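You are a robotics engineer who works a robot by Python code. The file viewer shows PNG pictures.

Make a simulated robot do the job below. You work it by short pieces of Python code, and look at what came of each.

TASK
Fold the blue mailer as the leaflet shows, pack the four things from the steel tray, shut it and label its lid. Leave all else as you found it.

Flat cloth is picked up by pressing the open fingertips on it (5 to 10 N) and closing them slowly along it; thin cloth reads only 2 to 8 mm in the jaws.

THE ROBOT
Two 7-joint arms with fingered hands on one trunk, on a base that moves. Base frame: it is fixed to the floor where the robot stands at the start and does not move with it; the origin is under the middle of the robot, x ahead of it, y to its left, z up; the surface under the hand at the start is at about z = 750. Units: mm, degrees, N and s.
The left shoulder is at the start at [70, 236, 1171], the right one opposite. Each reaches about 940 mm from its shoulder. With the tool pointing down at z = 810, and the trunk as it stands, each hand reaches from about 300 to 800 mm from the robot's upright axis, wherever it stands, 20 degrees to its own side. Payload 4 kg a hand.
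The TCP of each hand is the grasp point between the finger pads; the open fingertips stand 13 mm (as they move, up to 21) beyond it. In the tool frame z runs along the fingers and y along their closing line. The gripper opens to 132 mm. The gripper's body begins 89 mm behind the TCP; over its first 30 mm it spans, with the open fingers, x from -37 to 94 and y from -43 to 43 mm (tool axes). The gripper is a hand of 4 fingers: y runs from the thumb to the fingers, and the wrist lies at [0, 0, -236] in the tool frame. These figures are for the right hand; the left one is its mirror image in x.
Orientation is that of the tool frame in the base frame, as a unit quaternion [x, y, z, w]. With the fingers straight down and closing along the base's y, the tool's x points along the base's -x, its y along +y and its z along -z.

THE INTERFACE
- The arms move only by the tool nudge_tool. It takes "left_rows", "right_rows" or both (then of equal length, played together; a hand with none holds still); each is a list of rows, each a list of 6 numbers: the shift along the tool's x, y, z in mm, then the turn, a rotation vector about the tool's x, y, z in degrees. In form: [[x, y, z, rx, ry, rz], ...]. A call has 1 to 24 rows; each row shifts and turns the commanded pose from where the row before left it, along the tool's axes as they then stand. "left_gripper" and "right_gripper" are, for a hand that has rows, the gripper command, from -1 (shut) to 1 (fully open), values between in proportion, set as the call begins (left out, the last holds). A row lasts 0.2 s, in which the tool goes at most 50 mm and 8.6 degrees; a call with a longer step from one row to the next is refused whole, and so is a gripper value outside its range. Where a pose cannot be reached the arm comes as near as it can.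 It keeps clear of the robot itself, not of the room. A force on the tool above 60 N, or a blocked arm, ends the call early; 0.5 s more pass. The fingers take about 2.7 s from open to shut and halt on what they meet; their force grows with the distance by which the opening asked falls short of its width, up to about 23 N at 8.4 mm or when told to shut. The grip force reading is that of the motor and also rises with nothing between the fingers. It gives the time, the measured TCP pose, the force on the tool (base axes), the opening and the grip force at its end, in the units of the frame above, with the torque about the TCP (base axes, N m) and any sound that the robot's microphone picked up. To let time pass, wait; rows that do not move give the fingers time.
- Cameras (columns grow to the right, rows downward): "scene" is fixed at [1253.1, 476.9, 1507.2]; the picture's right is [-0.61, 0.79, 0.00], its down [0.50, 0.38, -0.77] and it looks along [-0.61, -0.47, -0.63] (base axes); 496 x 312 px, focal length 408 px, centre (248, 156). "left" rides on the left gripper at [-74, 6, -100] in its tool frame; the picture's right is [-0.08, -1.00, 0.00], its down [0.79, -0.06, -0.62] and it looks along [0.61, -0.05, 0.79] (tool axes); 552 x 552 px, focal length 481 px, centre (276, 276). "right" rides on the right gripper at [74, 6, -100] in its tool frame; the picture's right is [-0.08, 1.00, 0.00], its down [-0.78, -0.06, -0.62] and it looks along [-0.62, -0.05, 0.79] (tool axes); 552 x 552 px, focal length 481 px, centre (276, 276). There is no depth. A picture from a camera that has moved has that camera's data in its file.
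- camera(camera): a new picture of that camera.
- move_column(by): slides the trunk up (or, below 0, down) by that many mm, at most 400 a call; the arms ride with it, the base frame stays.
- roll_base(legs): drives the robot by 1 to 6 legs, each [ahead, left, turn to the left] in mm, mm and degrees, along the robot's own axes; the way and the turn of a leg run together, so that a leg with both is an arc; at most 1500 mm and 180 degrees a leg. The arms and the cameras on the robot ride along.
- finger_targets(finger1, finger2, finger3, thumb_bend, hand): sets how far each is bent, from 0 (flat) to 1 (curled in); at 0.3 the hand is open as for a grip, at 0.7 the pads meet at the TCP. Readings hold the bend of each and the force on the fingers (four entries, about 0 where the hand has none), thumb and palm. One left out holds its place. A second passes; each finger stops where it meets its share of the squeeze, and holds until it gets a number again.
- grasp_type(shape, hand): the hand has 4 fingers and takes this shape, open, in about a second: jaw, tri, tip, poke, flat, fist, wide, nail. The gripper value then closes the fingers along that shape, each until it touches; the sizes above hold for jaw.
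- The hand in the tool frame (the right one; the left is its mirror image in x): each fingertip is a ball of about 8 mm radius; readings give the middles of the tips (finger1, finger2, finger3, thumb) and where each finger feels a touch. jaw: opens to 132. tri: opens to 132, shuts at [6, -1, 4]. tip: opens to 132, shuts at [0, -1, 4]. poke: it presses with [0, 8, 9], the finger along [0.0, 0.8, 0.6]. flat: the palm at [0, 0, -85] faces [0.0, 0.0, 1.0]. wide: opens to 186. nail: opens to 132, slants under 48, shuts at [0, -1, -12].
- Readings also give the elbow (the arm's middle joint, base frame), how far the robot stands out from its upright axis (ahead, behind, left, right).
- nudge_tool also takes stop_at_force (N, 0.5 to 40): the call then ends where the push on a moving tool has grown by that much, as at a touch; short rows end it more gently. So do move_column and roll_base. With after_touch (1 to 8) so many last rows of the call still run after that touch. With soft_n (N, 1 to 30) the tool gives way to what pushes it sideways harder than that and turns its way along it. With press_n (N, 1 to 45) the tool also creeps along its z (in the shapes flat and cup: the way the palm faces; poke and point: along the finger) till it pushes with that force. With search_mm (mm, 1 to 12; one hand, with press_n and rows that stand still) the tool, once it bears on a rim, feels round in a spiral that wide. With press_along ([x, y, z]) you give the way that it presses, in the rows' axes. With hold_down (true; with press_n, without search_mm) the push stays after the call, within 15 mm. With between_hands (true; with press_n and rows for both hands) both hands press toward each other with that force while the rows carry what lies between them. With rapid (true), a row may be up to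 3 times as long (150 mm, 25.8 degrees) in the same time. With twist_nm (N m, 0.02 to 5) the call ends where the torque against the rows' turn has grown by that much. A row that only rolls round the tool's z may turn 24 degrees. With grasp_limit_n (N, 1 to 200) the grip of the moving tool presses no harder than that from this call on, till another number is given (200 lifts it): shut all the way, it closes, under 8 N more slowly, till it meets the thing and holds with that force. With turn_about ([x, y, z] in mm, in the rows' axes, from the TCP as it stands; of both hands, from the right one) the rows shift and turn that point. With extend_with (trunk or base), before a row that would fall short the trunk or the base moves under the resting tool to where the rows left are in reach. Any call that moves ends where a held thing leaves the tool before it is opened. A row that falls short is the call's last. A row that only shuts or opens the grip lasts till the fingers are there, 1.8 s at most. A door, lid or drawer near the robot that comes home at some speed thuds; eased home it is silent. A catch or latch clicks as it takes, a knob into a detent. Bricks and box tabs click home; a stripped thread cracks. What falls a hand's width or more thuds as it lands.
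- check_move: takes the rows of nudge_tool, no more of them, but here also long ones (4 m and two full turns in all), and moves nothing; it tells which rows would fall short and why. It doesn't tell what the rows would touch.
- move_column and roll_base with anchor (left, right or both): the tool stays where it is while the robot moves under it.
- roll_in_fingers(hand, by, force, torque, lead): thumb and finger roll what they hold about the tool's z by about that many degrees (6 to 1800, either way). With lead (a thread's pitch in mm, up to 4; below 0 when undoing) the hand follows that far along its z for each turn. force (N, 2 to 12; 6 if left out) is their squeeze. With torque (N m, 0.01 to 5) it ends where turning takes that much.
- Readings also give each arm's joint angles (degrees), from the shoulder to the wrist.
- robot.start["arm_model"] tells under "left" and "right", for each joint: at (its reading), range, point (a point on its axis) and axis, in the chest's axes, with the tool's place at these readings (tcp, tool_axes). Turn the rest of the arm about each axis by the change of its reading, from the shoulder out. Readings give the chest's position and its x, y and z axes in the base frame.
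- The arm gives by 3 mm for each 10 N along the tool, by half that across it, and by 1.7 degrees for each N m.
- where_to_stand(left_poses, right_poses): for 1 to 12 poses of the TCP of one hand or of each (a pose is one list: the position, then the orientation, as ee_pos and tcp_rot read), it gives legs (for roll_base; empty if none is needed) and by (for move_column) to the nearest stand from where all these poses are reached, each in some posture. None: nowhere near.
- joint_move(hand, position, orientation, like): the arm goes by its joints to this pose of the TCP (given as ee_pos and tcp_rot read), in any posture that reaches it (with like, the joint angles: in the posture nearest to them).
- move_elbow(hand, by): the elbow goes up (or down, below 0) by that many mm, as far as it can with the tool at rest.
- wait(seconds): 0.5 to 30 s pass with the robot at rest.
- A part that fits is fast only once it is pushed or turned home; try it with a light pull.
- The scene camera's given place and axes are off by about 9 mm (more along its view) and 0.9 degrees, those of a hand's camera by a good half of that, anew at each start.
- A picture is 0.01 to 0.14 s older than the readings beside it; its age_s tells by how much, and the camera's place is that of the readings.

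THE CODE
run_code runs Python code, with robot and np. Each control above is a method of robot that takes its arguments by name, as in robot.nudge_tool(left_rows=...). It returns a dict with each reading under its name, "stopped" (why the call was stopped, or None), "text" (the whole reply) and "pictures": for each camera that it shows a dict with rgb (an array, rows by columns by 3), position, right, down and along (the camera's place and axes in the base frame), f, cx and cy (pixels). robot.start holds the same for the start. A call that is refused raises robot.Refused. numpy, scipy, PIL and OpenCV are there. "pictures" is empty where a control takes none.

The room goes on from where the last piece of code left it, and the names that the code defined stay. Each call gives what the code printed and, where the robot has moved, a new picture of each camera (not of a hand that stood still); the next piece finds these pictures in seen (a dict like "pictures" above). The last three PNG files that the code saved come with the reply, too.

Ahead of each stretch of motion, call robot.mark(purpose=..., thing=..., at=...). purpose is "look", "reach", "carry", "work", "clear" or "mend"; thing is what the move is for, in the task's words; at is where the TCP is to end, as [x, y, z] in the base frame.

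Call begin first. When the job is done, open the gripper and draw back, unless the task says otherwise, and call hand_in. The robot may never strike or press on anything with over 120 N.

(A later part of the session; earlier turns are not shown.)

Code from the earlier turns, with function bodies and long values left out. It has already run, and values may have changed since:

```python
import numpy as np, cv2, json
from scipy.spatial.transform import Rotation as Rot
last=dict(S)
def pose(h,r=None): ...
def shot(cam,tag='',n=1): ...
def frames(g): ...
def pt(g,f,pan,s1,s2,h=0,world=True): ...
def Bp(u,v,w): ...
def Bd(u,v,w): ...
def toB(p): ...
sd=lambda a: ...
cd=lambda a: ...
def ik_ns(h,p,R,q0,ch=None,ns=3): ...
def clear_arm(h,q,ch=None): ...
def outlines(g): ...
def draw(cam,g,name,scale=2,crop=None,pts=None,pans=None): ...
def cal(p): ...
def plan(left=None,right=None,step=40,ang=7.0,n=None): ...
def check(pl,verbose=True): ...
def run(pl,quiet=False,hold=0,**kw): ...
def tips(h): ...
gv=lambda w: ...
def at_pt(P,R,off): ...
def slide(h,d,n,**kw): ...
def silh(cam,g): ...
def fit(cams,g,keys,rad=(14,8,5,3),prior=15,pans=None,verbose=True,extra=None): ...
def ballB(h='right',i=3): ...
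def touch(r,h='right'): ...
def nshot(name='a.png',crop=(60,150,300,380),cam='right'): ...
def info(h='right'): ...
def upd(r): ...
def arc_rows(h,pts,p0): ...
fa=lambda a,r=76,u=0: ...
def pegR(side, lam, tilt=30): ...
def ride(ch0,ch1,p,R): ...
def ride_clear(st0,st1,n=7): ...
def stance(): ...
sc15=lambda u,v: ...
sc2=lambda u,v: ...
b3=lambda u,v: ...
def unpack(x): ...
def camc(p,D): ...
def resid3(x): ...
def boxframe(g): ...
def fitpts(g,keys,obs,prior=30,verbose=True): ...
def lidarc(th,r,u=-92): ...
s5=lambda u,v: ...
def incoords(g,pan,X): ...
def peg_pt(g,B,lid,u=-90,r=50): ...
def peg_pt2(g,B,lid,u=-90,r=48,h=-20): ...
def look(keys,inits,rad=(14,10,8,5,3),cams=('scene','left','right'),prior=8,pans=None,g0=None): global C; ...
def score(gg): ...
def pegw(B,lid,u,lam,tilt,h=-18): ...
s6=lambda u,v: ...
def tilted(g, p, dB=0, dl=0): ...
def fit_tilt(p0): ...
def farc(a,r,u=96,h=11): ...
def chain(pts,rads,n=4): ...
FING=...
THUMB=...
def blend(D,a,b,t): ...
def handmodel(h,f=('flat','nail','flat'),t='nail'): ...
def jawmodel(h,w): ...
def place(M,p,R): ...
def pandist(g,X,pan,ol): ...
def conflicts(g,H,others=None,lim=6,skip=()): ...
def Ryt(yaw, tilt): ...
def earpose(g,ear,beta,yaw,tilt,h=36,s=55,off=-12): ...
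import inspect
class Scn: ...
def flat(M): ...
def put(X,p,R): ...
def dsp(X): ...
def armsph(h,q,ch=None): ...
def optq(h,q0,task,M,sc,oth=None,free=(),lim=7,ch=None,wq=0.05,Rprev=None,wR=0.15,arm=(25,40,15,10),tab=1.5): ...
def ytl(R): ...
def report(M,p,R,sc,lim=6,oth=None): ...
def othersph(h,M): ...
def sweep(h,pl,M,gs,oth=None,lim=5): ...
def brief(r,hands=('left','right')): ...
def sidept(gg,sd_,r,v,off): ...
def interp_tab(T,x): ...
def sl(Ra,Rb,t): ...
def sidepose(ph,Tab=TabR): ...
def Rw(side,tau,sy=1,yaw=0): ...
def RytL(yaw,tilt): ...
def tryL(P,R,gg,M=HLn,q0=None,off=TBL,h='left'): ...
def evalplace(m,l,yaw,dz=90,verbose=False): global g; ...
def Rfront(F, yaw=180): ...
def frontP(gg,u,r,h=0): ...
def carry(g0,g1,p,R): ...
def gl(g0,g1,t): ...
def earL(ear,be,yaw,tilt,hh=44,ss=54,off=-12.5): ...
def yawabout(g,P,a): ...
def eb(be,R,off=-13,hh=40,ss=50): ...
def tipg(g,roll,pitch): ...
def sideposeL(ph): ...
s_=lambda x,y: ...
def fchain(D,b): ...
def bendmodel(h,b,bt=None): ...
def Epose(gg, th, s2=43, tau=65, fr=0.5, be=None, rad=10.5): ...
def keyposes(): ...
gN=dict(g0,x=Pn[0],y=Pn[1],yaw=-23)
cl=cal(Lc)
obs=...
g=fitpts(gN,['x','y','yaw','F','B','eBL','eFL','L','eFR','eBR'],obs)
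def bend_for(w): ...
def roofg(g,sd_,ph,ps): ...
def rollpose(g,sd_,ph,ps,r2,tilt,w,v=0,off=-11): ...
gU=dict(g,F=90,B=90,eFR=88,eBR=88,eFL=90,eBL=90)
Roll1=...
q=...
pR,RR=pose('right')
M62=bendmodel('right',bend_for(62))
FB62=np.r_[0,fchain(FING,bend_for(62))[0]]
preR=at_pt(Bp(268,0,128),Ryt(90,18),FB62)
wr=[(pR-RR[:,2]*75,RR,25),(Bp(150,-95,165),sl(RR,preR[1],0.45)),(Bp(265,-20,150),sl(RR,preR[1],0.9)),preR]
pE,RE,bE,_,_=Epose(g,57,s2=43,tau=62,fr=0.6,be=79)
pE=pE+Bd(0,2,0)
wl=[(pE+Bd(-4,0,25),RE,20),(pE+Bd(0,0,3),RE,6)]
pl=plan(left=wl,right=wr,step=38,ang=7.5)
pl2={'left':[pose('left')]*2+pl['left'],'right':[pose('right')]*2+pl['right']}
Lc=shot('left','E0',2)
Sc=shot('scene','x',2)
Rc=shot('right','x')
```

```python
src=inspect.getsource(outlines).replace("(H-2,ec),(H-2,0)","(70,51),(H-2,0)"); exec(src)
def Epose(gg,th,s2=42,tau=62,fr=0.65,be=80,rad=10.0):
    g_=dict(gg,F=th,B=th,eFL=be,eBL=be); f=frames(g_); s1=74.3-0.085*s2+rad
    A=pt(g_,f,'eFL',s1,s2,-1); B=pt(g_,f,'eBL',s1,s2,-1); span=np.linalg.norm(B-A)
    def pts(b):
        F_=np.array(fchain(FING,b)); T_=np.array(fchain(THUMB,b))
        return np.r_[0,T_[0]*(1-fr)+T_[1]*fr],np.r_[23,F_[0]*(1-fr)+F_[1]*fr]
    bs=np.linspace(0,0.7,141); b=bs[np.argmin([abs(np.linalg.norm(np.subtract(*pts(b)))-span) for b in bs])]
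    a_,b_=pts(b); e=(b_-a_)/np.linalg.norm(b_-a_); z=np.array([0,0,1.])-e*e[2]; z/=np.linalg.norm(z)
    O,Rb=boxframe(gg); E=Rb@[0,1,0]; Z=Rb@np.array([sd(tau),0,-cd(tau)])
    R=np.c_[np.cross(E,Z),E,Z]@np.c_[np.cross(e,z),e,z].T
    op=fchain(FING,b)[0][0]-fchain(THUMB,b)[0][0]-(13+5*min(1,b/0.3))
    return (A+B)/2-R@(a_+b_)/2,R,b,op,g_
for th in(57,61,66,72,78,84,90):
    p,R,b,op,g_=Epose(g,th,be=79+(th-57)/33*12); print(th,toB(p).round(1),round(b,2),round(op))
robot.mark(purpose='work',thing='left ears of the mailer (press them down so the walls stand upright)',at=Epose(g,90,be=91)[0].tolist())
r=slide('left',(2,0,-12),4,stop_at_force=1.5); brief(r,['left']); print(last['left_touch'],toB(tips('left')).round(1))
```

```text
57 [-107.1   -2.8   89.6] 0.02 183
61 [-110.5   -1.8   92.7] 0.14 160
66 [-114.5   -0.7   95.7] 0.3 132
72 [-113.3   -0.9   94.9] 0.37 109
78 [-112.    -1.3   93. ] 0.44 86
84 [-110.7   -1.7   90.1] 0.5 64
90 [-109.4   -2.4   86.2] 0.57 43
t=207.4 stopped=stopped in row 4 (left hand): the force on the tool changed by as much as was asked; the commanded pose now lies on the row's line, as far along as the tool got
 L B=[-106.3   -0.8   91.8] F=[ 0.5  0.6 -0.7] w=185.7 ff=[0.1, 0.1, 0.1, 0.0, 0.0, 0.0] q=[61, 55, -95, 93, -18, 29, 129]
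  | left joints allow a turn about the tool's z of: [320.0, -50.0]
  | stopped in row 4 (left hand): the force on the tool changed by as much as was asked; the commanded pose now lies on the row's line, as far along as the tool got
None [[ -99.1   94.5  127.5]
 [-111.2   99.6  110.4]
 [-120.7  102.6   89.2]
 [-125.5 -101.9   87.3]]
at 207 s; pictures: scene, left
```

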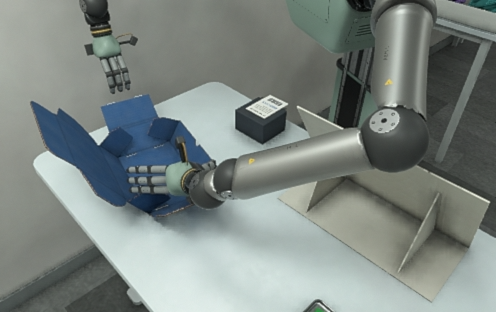

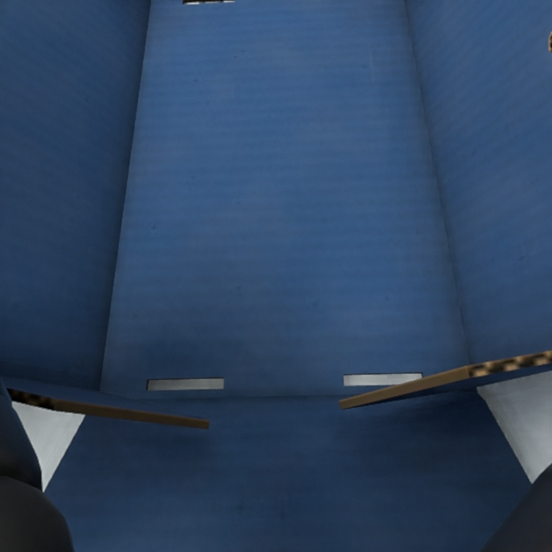

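```python
gw=lambda w:float(np.clip(w/93-1,-1,1))
def Ep(th,dw=0,du=0): 
    p,R,b,op,_=Epose(g,th,be=79+(th-57)/33*12); return (p+Bd(du,1,dw),R)
r=run(plan(left=[Ep(57,-1.5,1)],n=2),quiet=True); print(last['left_touch'],last['left_finger forces'])
r=run(plan(left=[Ep(61,-1.5,1),Ep(66,-1.5,1)],n=4),left_gripper=gw(132)); print(last['left_touch'],last['left_fingertips'],toB(tips('left')).round(1))
gg=dict(g,F=66,B=66,eFL=83,eBL=83)
Lc=shot('left','E1',2); Sc=shot('scene','x',2); draw(cal(Lc),gg,'l.png',2); draw(cal(Sc),gg,'s.png',6,(30,60,230,240))
```

```text
[None, None, [29.1, 76.2, -27.8], None] [0.0, 0.0, 1.7, 0.1, 0.0, 0.0]
t=209.6 stopped=None
 L B=[-112.9    0.8   92.9] F=[-0.1 -0.   0.3] w=143.0 ff=[0.1, 0.1, 0.0, 0.1, 0.6, 0.1] q=[61, 56, -95, 93, -19, 29, 128]
  | left joints allow a turn about the tool's z of: [320.0, -50.0]
[None, None, None, [8.7, -70.8, -13.0]] [[-22.3, 77.6, 4.0], [0.0, 74.5, 4.8], [22.7, 97.9, -8.7], [0.0, -78.8, 1.9]] [[ -93.6   74.   121.2]
 [-103.6   74.4  101. ]
 [-124.6  101.    91. ]
 [-116.5  -77.    81. ]]
at 210 s; pictures: scene, left, l.png, s.png
```

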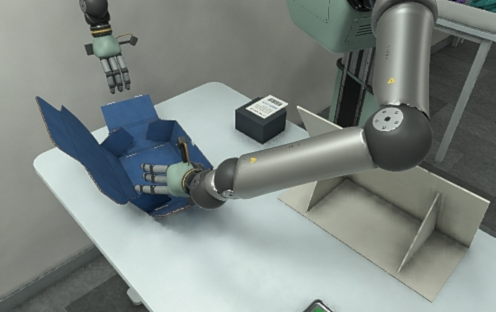

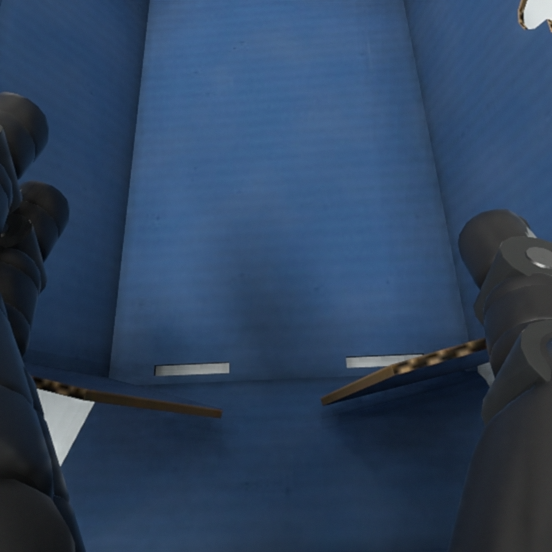

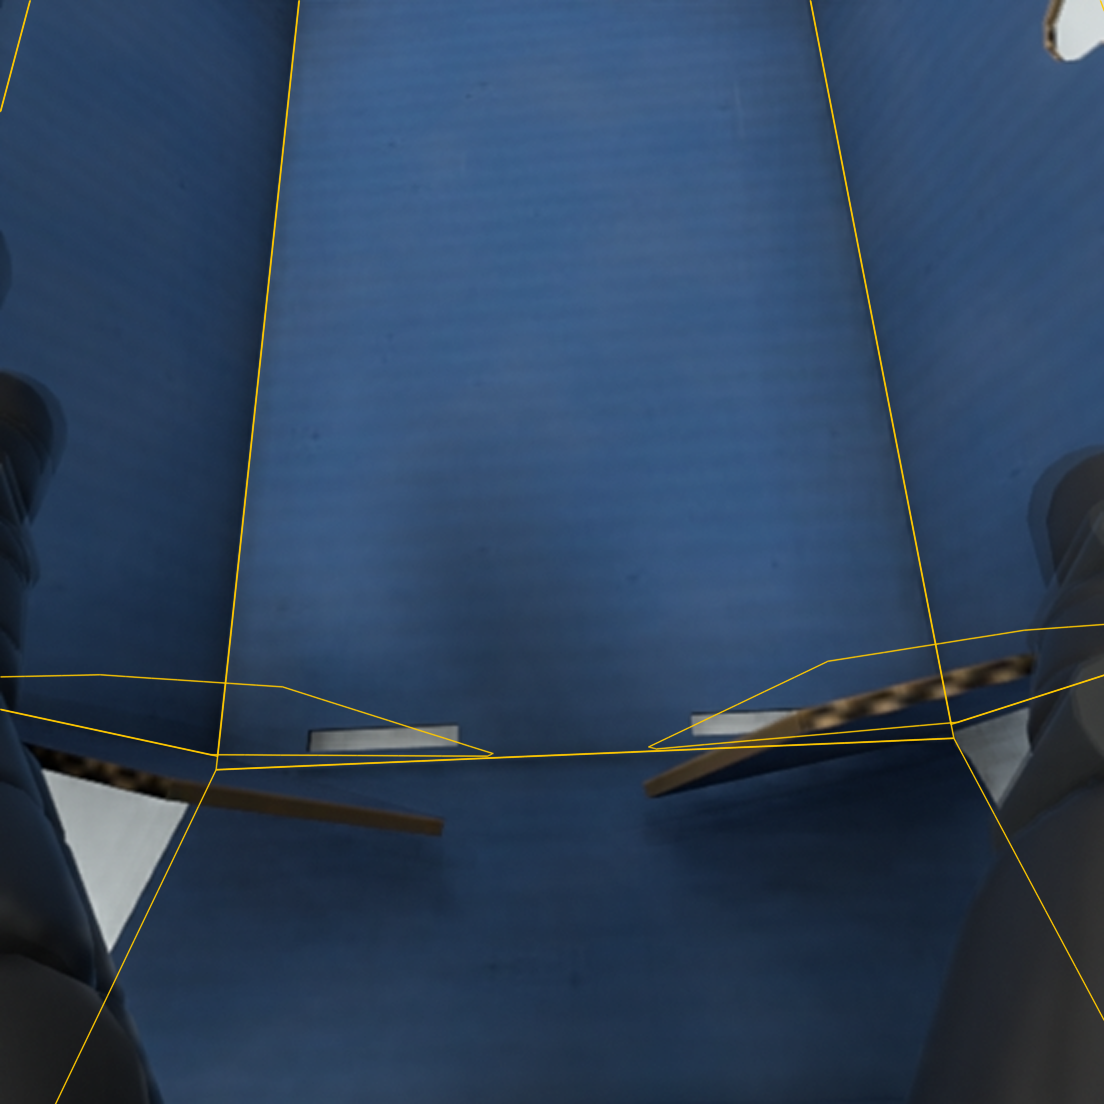

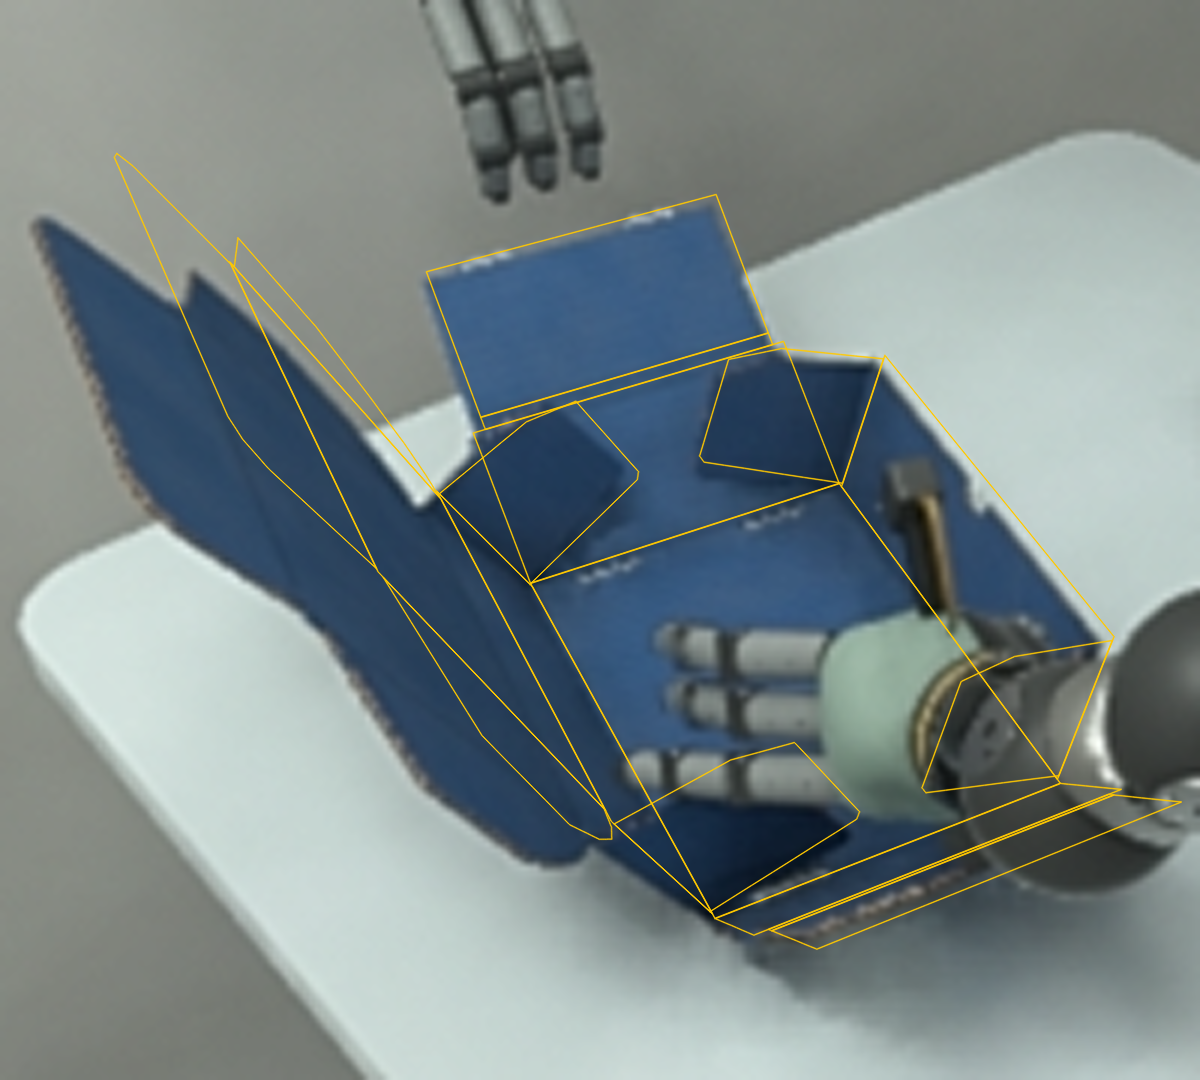

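```python
r=upd(robot.wait(seconds=0.5)); brief(r,['left']); print(last['left_touch'],last['left_fingertips'],last['left_bend'],toB(tips('left')).round(1))
Lc=shot('left','E1',1); Sc=shot('scene','x',2); draw(cal(Lc),gg,'l.png',2); draw(cal(Sc),gg,'s.png',6,(30,60,230,240))
```

```text
t=210.4 stopped=None
 L B=[-112.5    0.8   93. ] F=[ 0.  -0.3  0.5] w=131.8 ff=[0.0, 0.0, 0.3, 0.0, 0.1, 0.0] q=[61, 56, -95, 93, -19, 29, 128]
  | left_mean force: [-0.12, -0.09, -0.13]
  | right_mean force: [-0.03, -0.14, -0.16]
None [[-23.1, 73.1, 5.2], [-0.1, 73.1, 6.2], [23.5, 76.2, 3.9], [-0.1, -73.5, 3.8]] [0.31, 0.3, 0.29, 0.32] [[ -92.    69.4  120.9]
 [-101.9   73.   100.5]
 [-114.8   79.8   81.5]
 [-114.3  -71.8   80.9]]
at 210 s; pictures: scene, l.png, s.png
```

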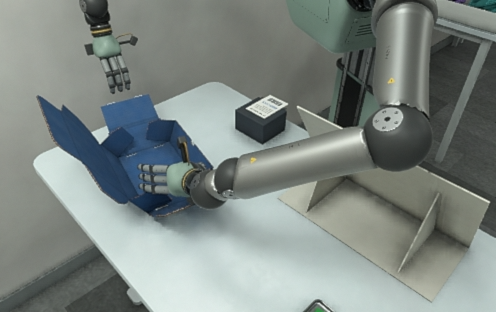

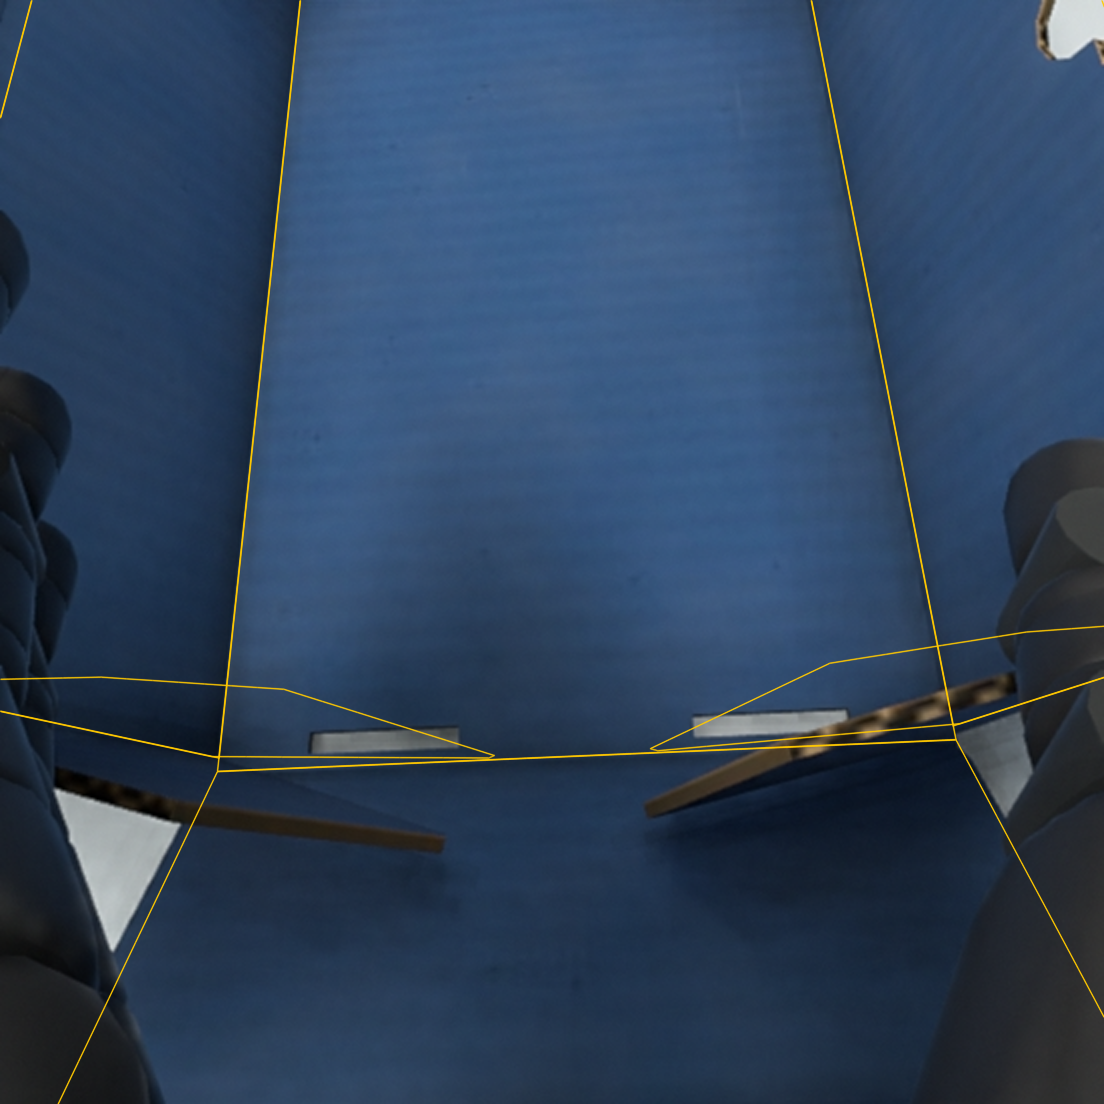

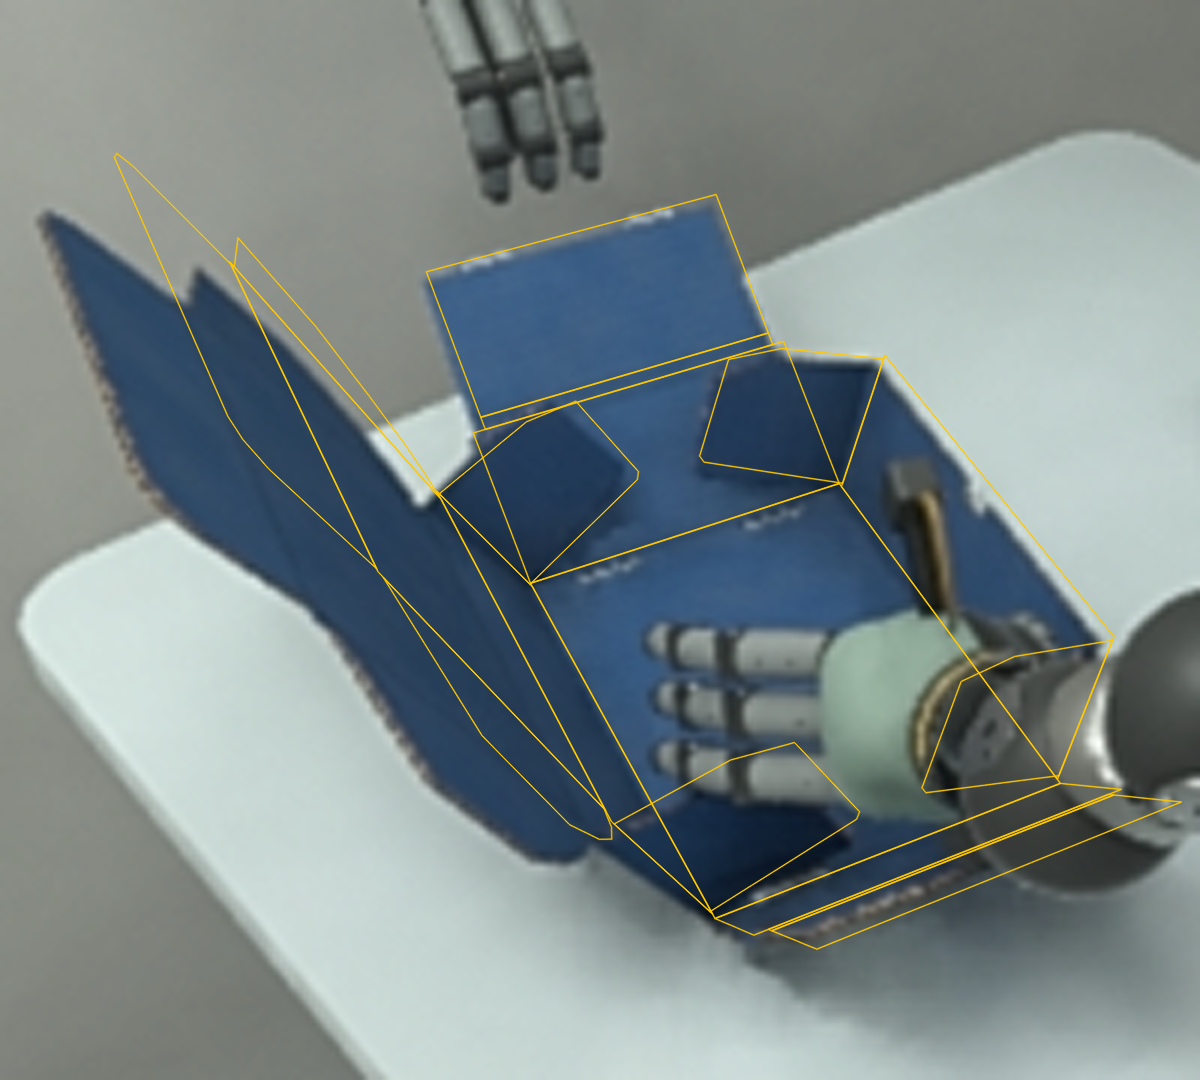

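```python
cl=cal(Lc); cs=cal(Sc); s_=lambda x,y:(30+x/6,60+y/6)
obs=[(cl,'eBL',4,'Le',(222,419)),(cl,'eBL','eh','Le',(88,401)),(cl,'eFL',4,'Le',(322,402)),(cl,'eFL','eh','Le',(395,369)),
 (cs,'F','af','H',s_(878,366)),(cs,'lid','al','Ll',s_(188,305)),(cs,'B','af','H',s_(428,508)),(cs,'tuck','al-8','Lt-4',s_(42,212))]
g2=fitpts(g,['F','B','eBL','eFL'],obs)
draw(cl,g2,'l.png',2)
b=0.3; M=bendmodel('left',b); X=place(M,*pose('left'))
for part,ear in(('f3','eBL'),('th','eFL')): print(part,np.c_[incoords(g2,ear,X[part][:9,:3]),X[part][:9,3]].round(1).tolist())
print(report(M,*pose('left'),Scn(g2),10))
```

```text
{'F': (70.8, 0.3), 'B': (59.4, 0.4), 'eBL': (71.4, 0.3), 'eFL': (76.3, 0.3)} rms 1.22
f3 [[68.9, 37.7, 22.2, 8.5], [70.9, 41.1, 18.0, 8.9], [72.9, 44.4, 13.7, 9.2], [74.9, 47.7, 9.5, 9.6], [77.0, 51.1, 5.2, 10.0], [78.0, 57.1, 0.3, 10.2], [79.1, 63.1, -4.6, 10.5], [80.2, 69.1, -9.6, 10.8], [81.3, 75.1, -14.5, 11.0]]
th [[74.2, 28.5, 15.7, 9.5], [76.8, 31.0, 10.9, 9.9], [79.4, 33.6, 6.1, 10.2], [82.0, 36.2, 1.4, 10.6], [84.6, 38.8, -3.4, 11.0], [87.3, 44.8, -8.5, 11.5], [90.0, 50.7, -13.6, 12.0], [92.8, 56.6, -18.7, 12.5], [95.5, 62.6, -23.8, 13.0]]
{'f3/eBL': -2, 'th/eFL': -1, 'body/L2': 8}
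at 210 s; pictures: l.png
```

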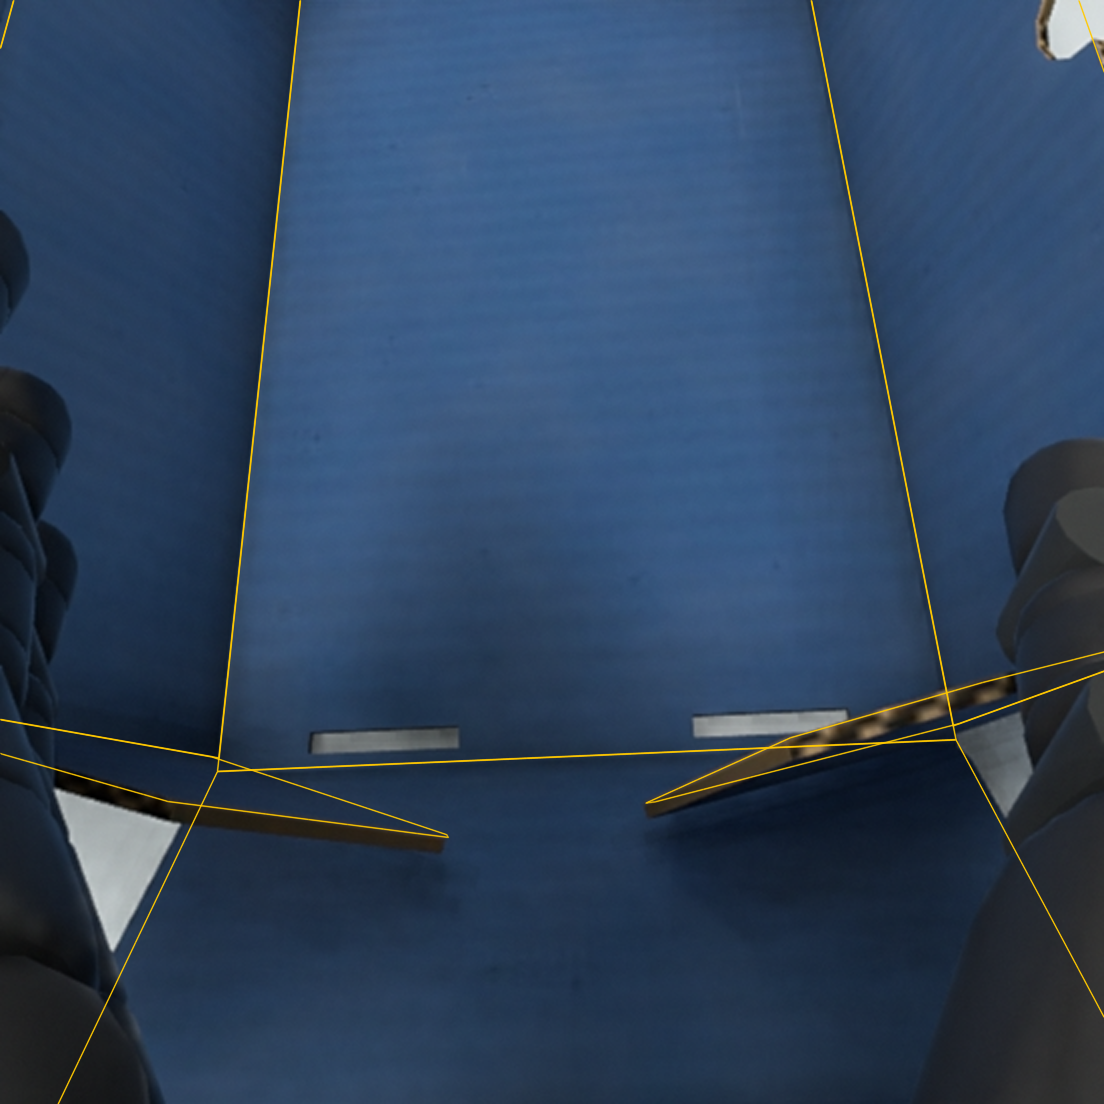

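```python
g=dict(g2)
def Epose2(gg,thF,thB,beF,beB,sF=40,sB=41,tau=78,fr=0.6,rad=10.0):
    g_=dict(gg,F=thF,B=thB,eFL=beF,eBL=beB); f=frames(g_)
    A=pt(g_,f,'eFL',74.3-0.085*sF+rad,sF,-1); B=pt(g_,f,'eBL',74.3-0.085*sB+rad-1,sB,-1); span=np.linalg.norm(B-A)
    def pts(b):
        F_=np.array(fchain(FING,b)); T_=np.array(fchain(THUMB,b))
        return np.r_[0,T_[0]*(1-fr)+T_[1]*fr],np.r_[23,F_[0]*(1-fr)+F_[1]*fr]
    bs=np.linspace(0,0.7,141); b=bs[np.argmin([abs(np.linalg.norm(np.subtract(*pts(b)))-span) for b in bs])]
    a_,b_=pts(b); e=(b_-a_)/np.linalg.norm(b_-a_); z=np.array([0,0,1.])-e*e[2]; z/=np.linalg.norm(z)
    O,Rb=boxframe(gg); E=(B-A)/span; Z=Rb@np.array([sd(tau),0,-cd(tau)]); Z-=E*(Z@E); Z/=np.linalg.norm(Z)
    R=np.c_[np.cross(E,Z),E,Z]@np.c_[np.cross(e,z),e,z].T
    op=fchain(FING,b)[0][0]-fchain(THUMB,b)[0][0]-(13+5*min(1,b/0.3))
    return (A+B)/2-R@(a_+b_)/2,R,b,op,g_
q=np.array(last['left_joint angles']); Es=[]
for a in[(70,59,79,77),(74,67,82,81),(79,75,86,85),(84,83,89,89),(90,90,91,91)]:
    p,R,b,op,g_=Epose2(g,*a); q,e=ik_ns('left',p,R,q); Es.append((p,R,op)); print(a,toB(p).round(1),round(b,2),round(op),*ytl(R),report(bendmodel('left',b),p,R,Scn(g_),8),round(e),clear_arm('left',q).round())
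pl=plan(left=[(Es[0][0]+Bd(0,0,5),Es[0][1])],step=6,ang=3.5); check(pl)
```

```text
(70, 59, 79, 77) [-117.7    7.    97.7] 0.23 144 z [ 1.   0.  -0.2] y [0.  1.  0.1] {'f3/eBL': -1, 'th/eFL': -2, 'body/L2': -15} 0 [633.  66. 327.  74.]
(74, 67, 82, 81) [-118.2    4.    98.2] 0.34 117 z [ 1.   0.  -0.2] y [0.  1.  0.2] {'f3/eBL': -2, 'th/eFL': -2, 'body/L2': -15} 0 [634.  67. 324.  75.]
(79, 75, 86, 85) [-115.7    1.3   96.7] 0.42 94 z [ 1.   0.  -0.2] y [0.  1.  0.2] {'f3/eBL': -2, 'th/eFL': -2, 'body/L2': -15} 0 [632.  66. 320.  73.]
(84, 83, 89, 89) [-113.6   -1.4   93.8] 0.48 71 z [ 1.   0.  -0.2] y [0.  1.  0.2] {'f3/eBL': -2, 'th/eFL': -1, 'body/L2': -16} 0 [631.  66. 317.  70.]
(90, 90, 91, 91) [-112.5   -2.6   89.7] 0.56 48 z [ 1.   0.  -0.2] y [0.  1.  0.3] {'f3/eBL': -2, 'th/eFL': -1, 'body/L2': -18} 0 [630.  65. 315.  66.]
n 5 | every row is in reach
   left err 0.0 q [ 51.  53. -90.  84.  -6.  45. 129.] clear wall/stand/disp/table [623.  68. 319.  79.]
at 210 s; pictures: scene
```

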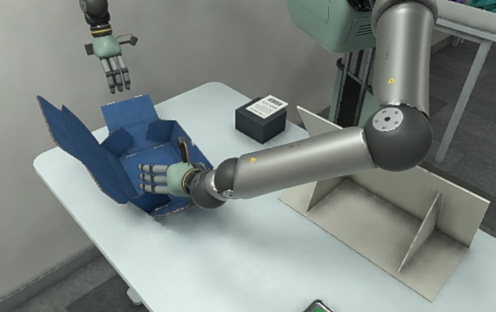

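```python
robot.mark(purpose='mend',thing='left ears of the mailer (seat the fingers again)',at=Es[0][0].tolist())
r=run(pl,left_gripper=gw(146),quiet=True); print(last['left_touch'],last['left_finger forces'],last['left_fingertips'])
r=run(plan(left=[(Es[0][0]+Bd(0,0,-1),Es[0][1])],n=3),hold=1); print(last['left_touch'],toB(tips('left')).round(1))
gg=dict(g,F=71,B=61,eFL=79,eBL=77)
Lc=shot('left','E2',1); Sc=shot('scene','x',2); draw(cal(Lc),gg,'l.png',2); draw(cal(Sc),gg,'s.png',6,(30,60,230,240))
```

```text
None [0.0, 0.1, 0.0, 0.0, 0.0, 0.0] [[-22.8, 80.9, 1.3], [-0.2, 81.0, 1.2], [23.0, 80.7, 0.9], [0.4, -83.1, -0.8]]
t=213.0 stopped=None
 L B=[-115.7    8.5   98.3] F=[ 0.8  0.1 -0.1] w=147.6 ff=[0.0, 0.0, 0.0, 0.0, 0.4, 0.0] q=[50, 53, -89, 83, -7, 45, 128]
  | left joints allow a turn about the tool's z of: [330.0, -90.0]
[None, None, None, [10.2, -76.8, -18.2]] [[-108.7   85.3  131.7]
 [-113.5   88.7  109.9]
 [-118.6   91.7   87.4]
 [-117.5  -73.7   86.2]]
at 213 s; pictures: scene, left, l.png, s.png
```

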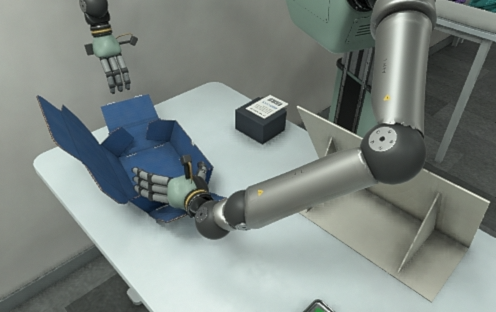

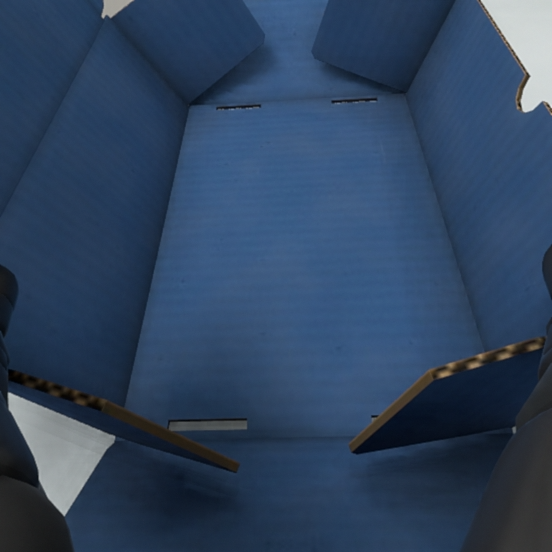

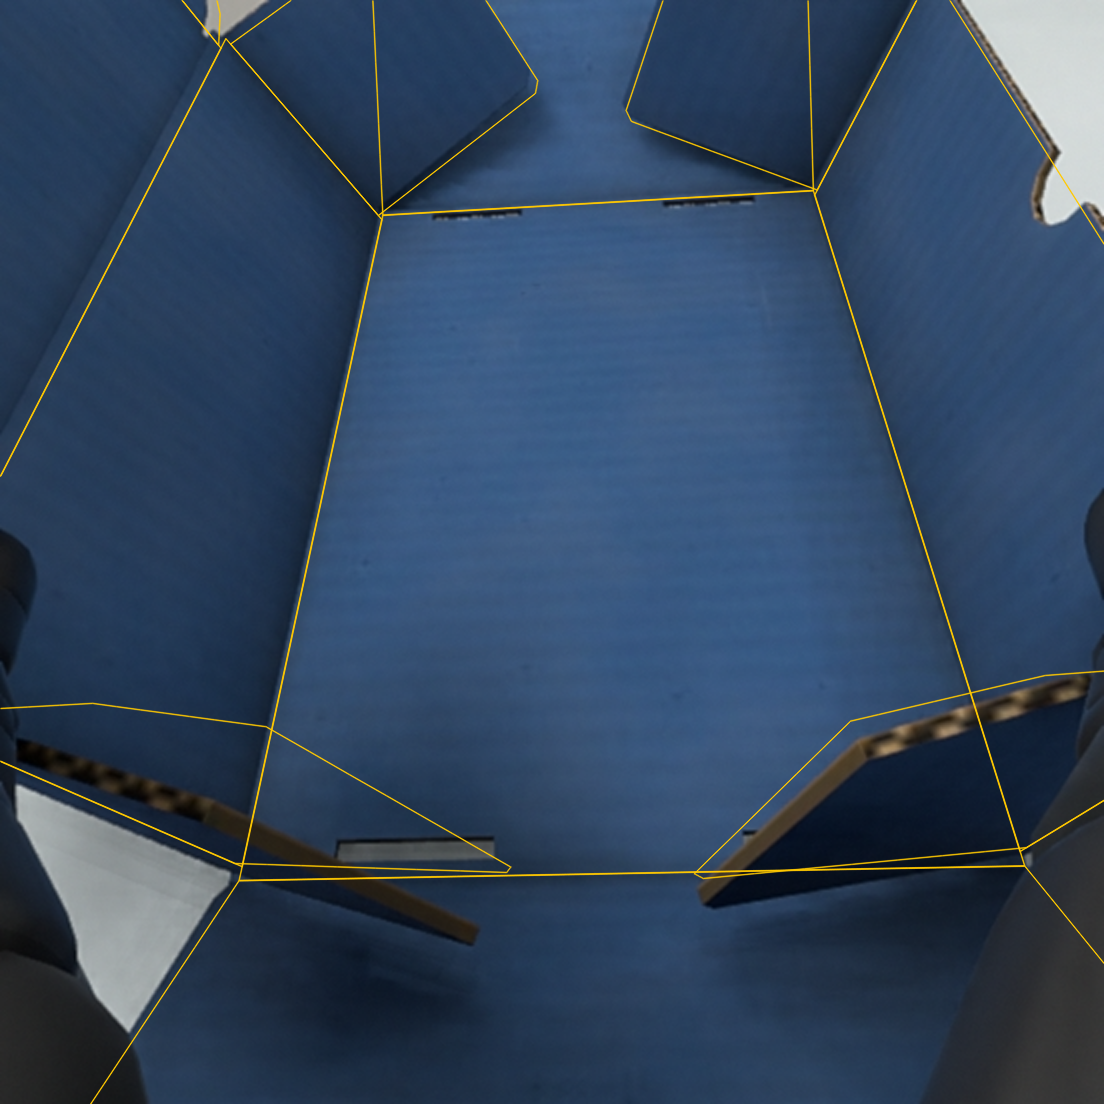

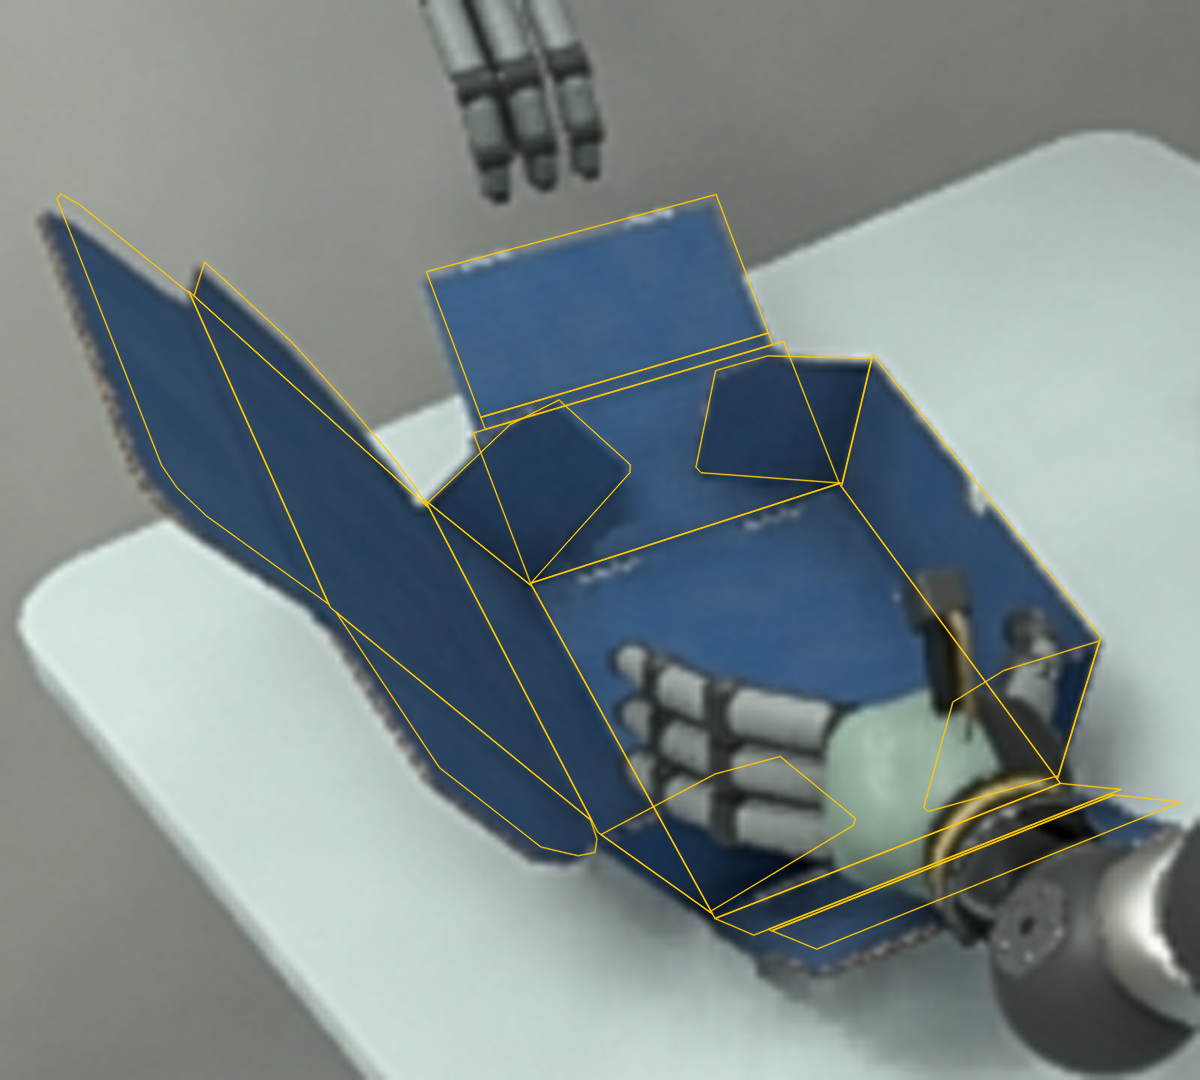

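```python
p,R=pose('left'); Rr=Rot.from_rotvec(Bd(-1,0,0)*np.radians(1.0)).as_matrix()
r=run(plan(left=[(p+Bd(-1,-1,-3.5),Rr@R)],n=3),hold=1); print(last['left_touch'],toB(tips('left')).round(1))
Lc=shot('left','E3',1); draw(cal(Lc),gg,'l.png',2)
```

```text
t=214.2 stopped=None
 L B=[-116.4    8.4   96.4] F=[-1.1 -0.1  4. ] w=145.9 ff=[0.0, 0.0, 2.6, 0.0, 1.1, 0.1] q=[50, 53, -89, 83, -7, 46, 128]
  | left joints allow a turn about the tool's z of: [330.0, -90.0]
[None, None, [29.5, 71.5, -21.9], [9.2, -76.3, -17.4]] [[-109.3   85.7  128.8]
 [-114.2   88.7  106.9]
 [-119.8   92.5   84.3]
 [-117.8  -73.1   85.4]]
at 214 s; pictures: scene, left, l.png
```

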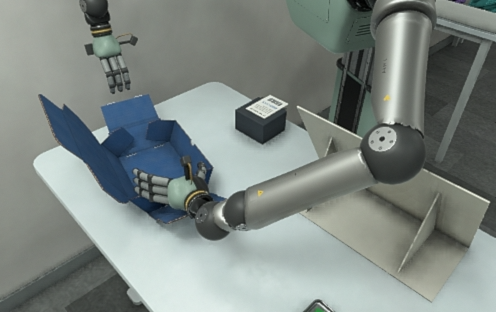

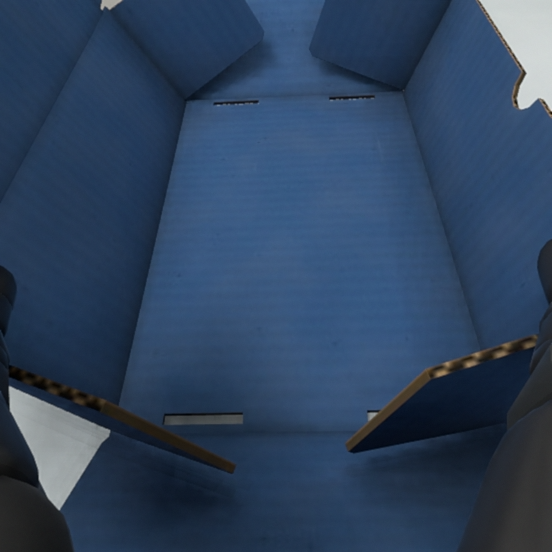

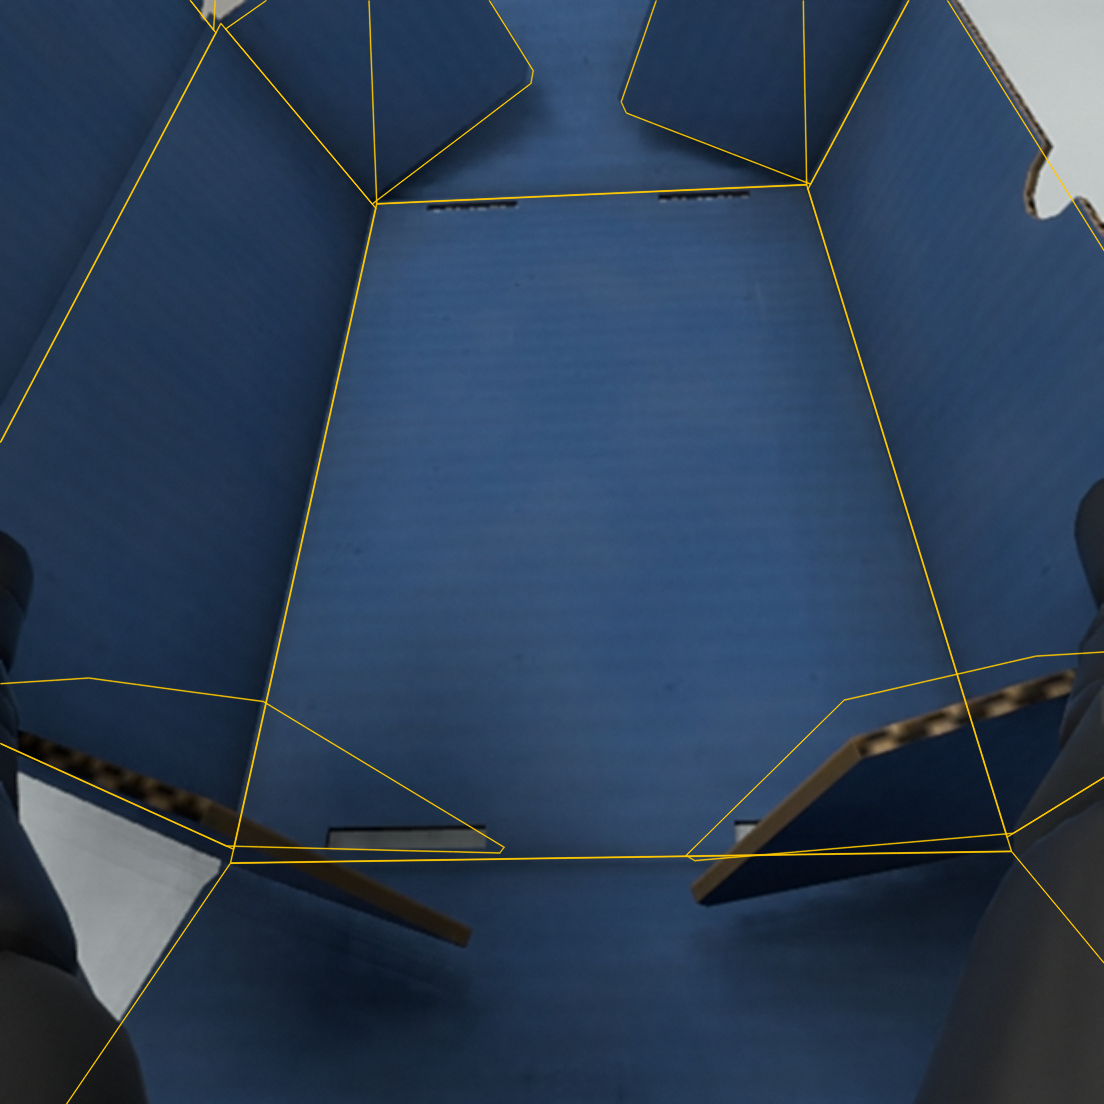

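```python
p,R=pose('left'); dp=p-Es[0][0]; dRm=R@Es[0][1].T
def Eq(i,du=0,dw=0): return (Es[i][0]+dp+Bd(du,0,dw),dRm@Es[i][1])
robot.mark(purpose='work',thing='left ears of the mailer (press them down so the walls stand upright)',at=Eq(4)[0].tolist())
r=run(plan(left=[Eq(1,1,-0.5),Eq(2,2,-0.5)],n=5),hold=2,left_gripper=gw(96)); print(last['left_touch'],last['left_fingertips'])
gg=dict(g,F=79,B=75,eFL=84,eBL=80)
Lc=shot('left','E4',1); Sc=shot('scene','x',2); draw(cal(Lc),gg,'l.png',2); draw(cal(Sc),gg,'s.png',6,(30,60,230,240))
```

```text
t=216.2 stopped=None
 L B=[-112.6    1.5   94.9] F=[-0.4 -0.7  4.7] w=91.2 ff=[0.0, 0.1, 4.7, 0.1, 0.3, 0.0] q=[50, 53, -89, 84, -6, 44, 125]
  | left_mean force: [0.49, 0.55, 5.3]
  | right_mean force: [-0.12, 0.12, -0.02]
  | left joints allow a turn about the tool's z of: [330.0, -90.0]
[None, None, [29.1, 59.5, -18.4], None] [[-22.6, 41.4, 6.1], [-0.1, 41.5, 6.0], [22.4, 62.8, 8.6], [0.0, -38.7, 6.7]]
at 216 s; pictures: scene, left, l.png, s.png
```

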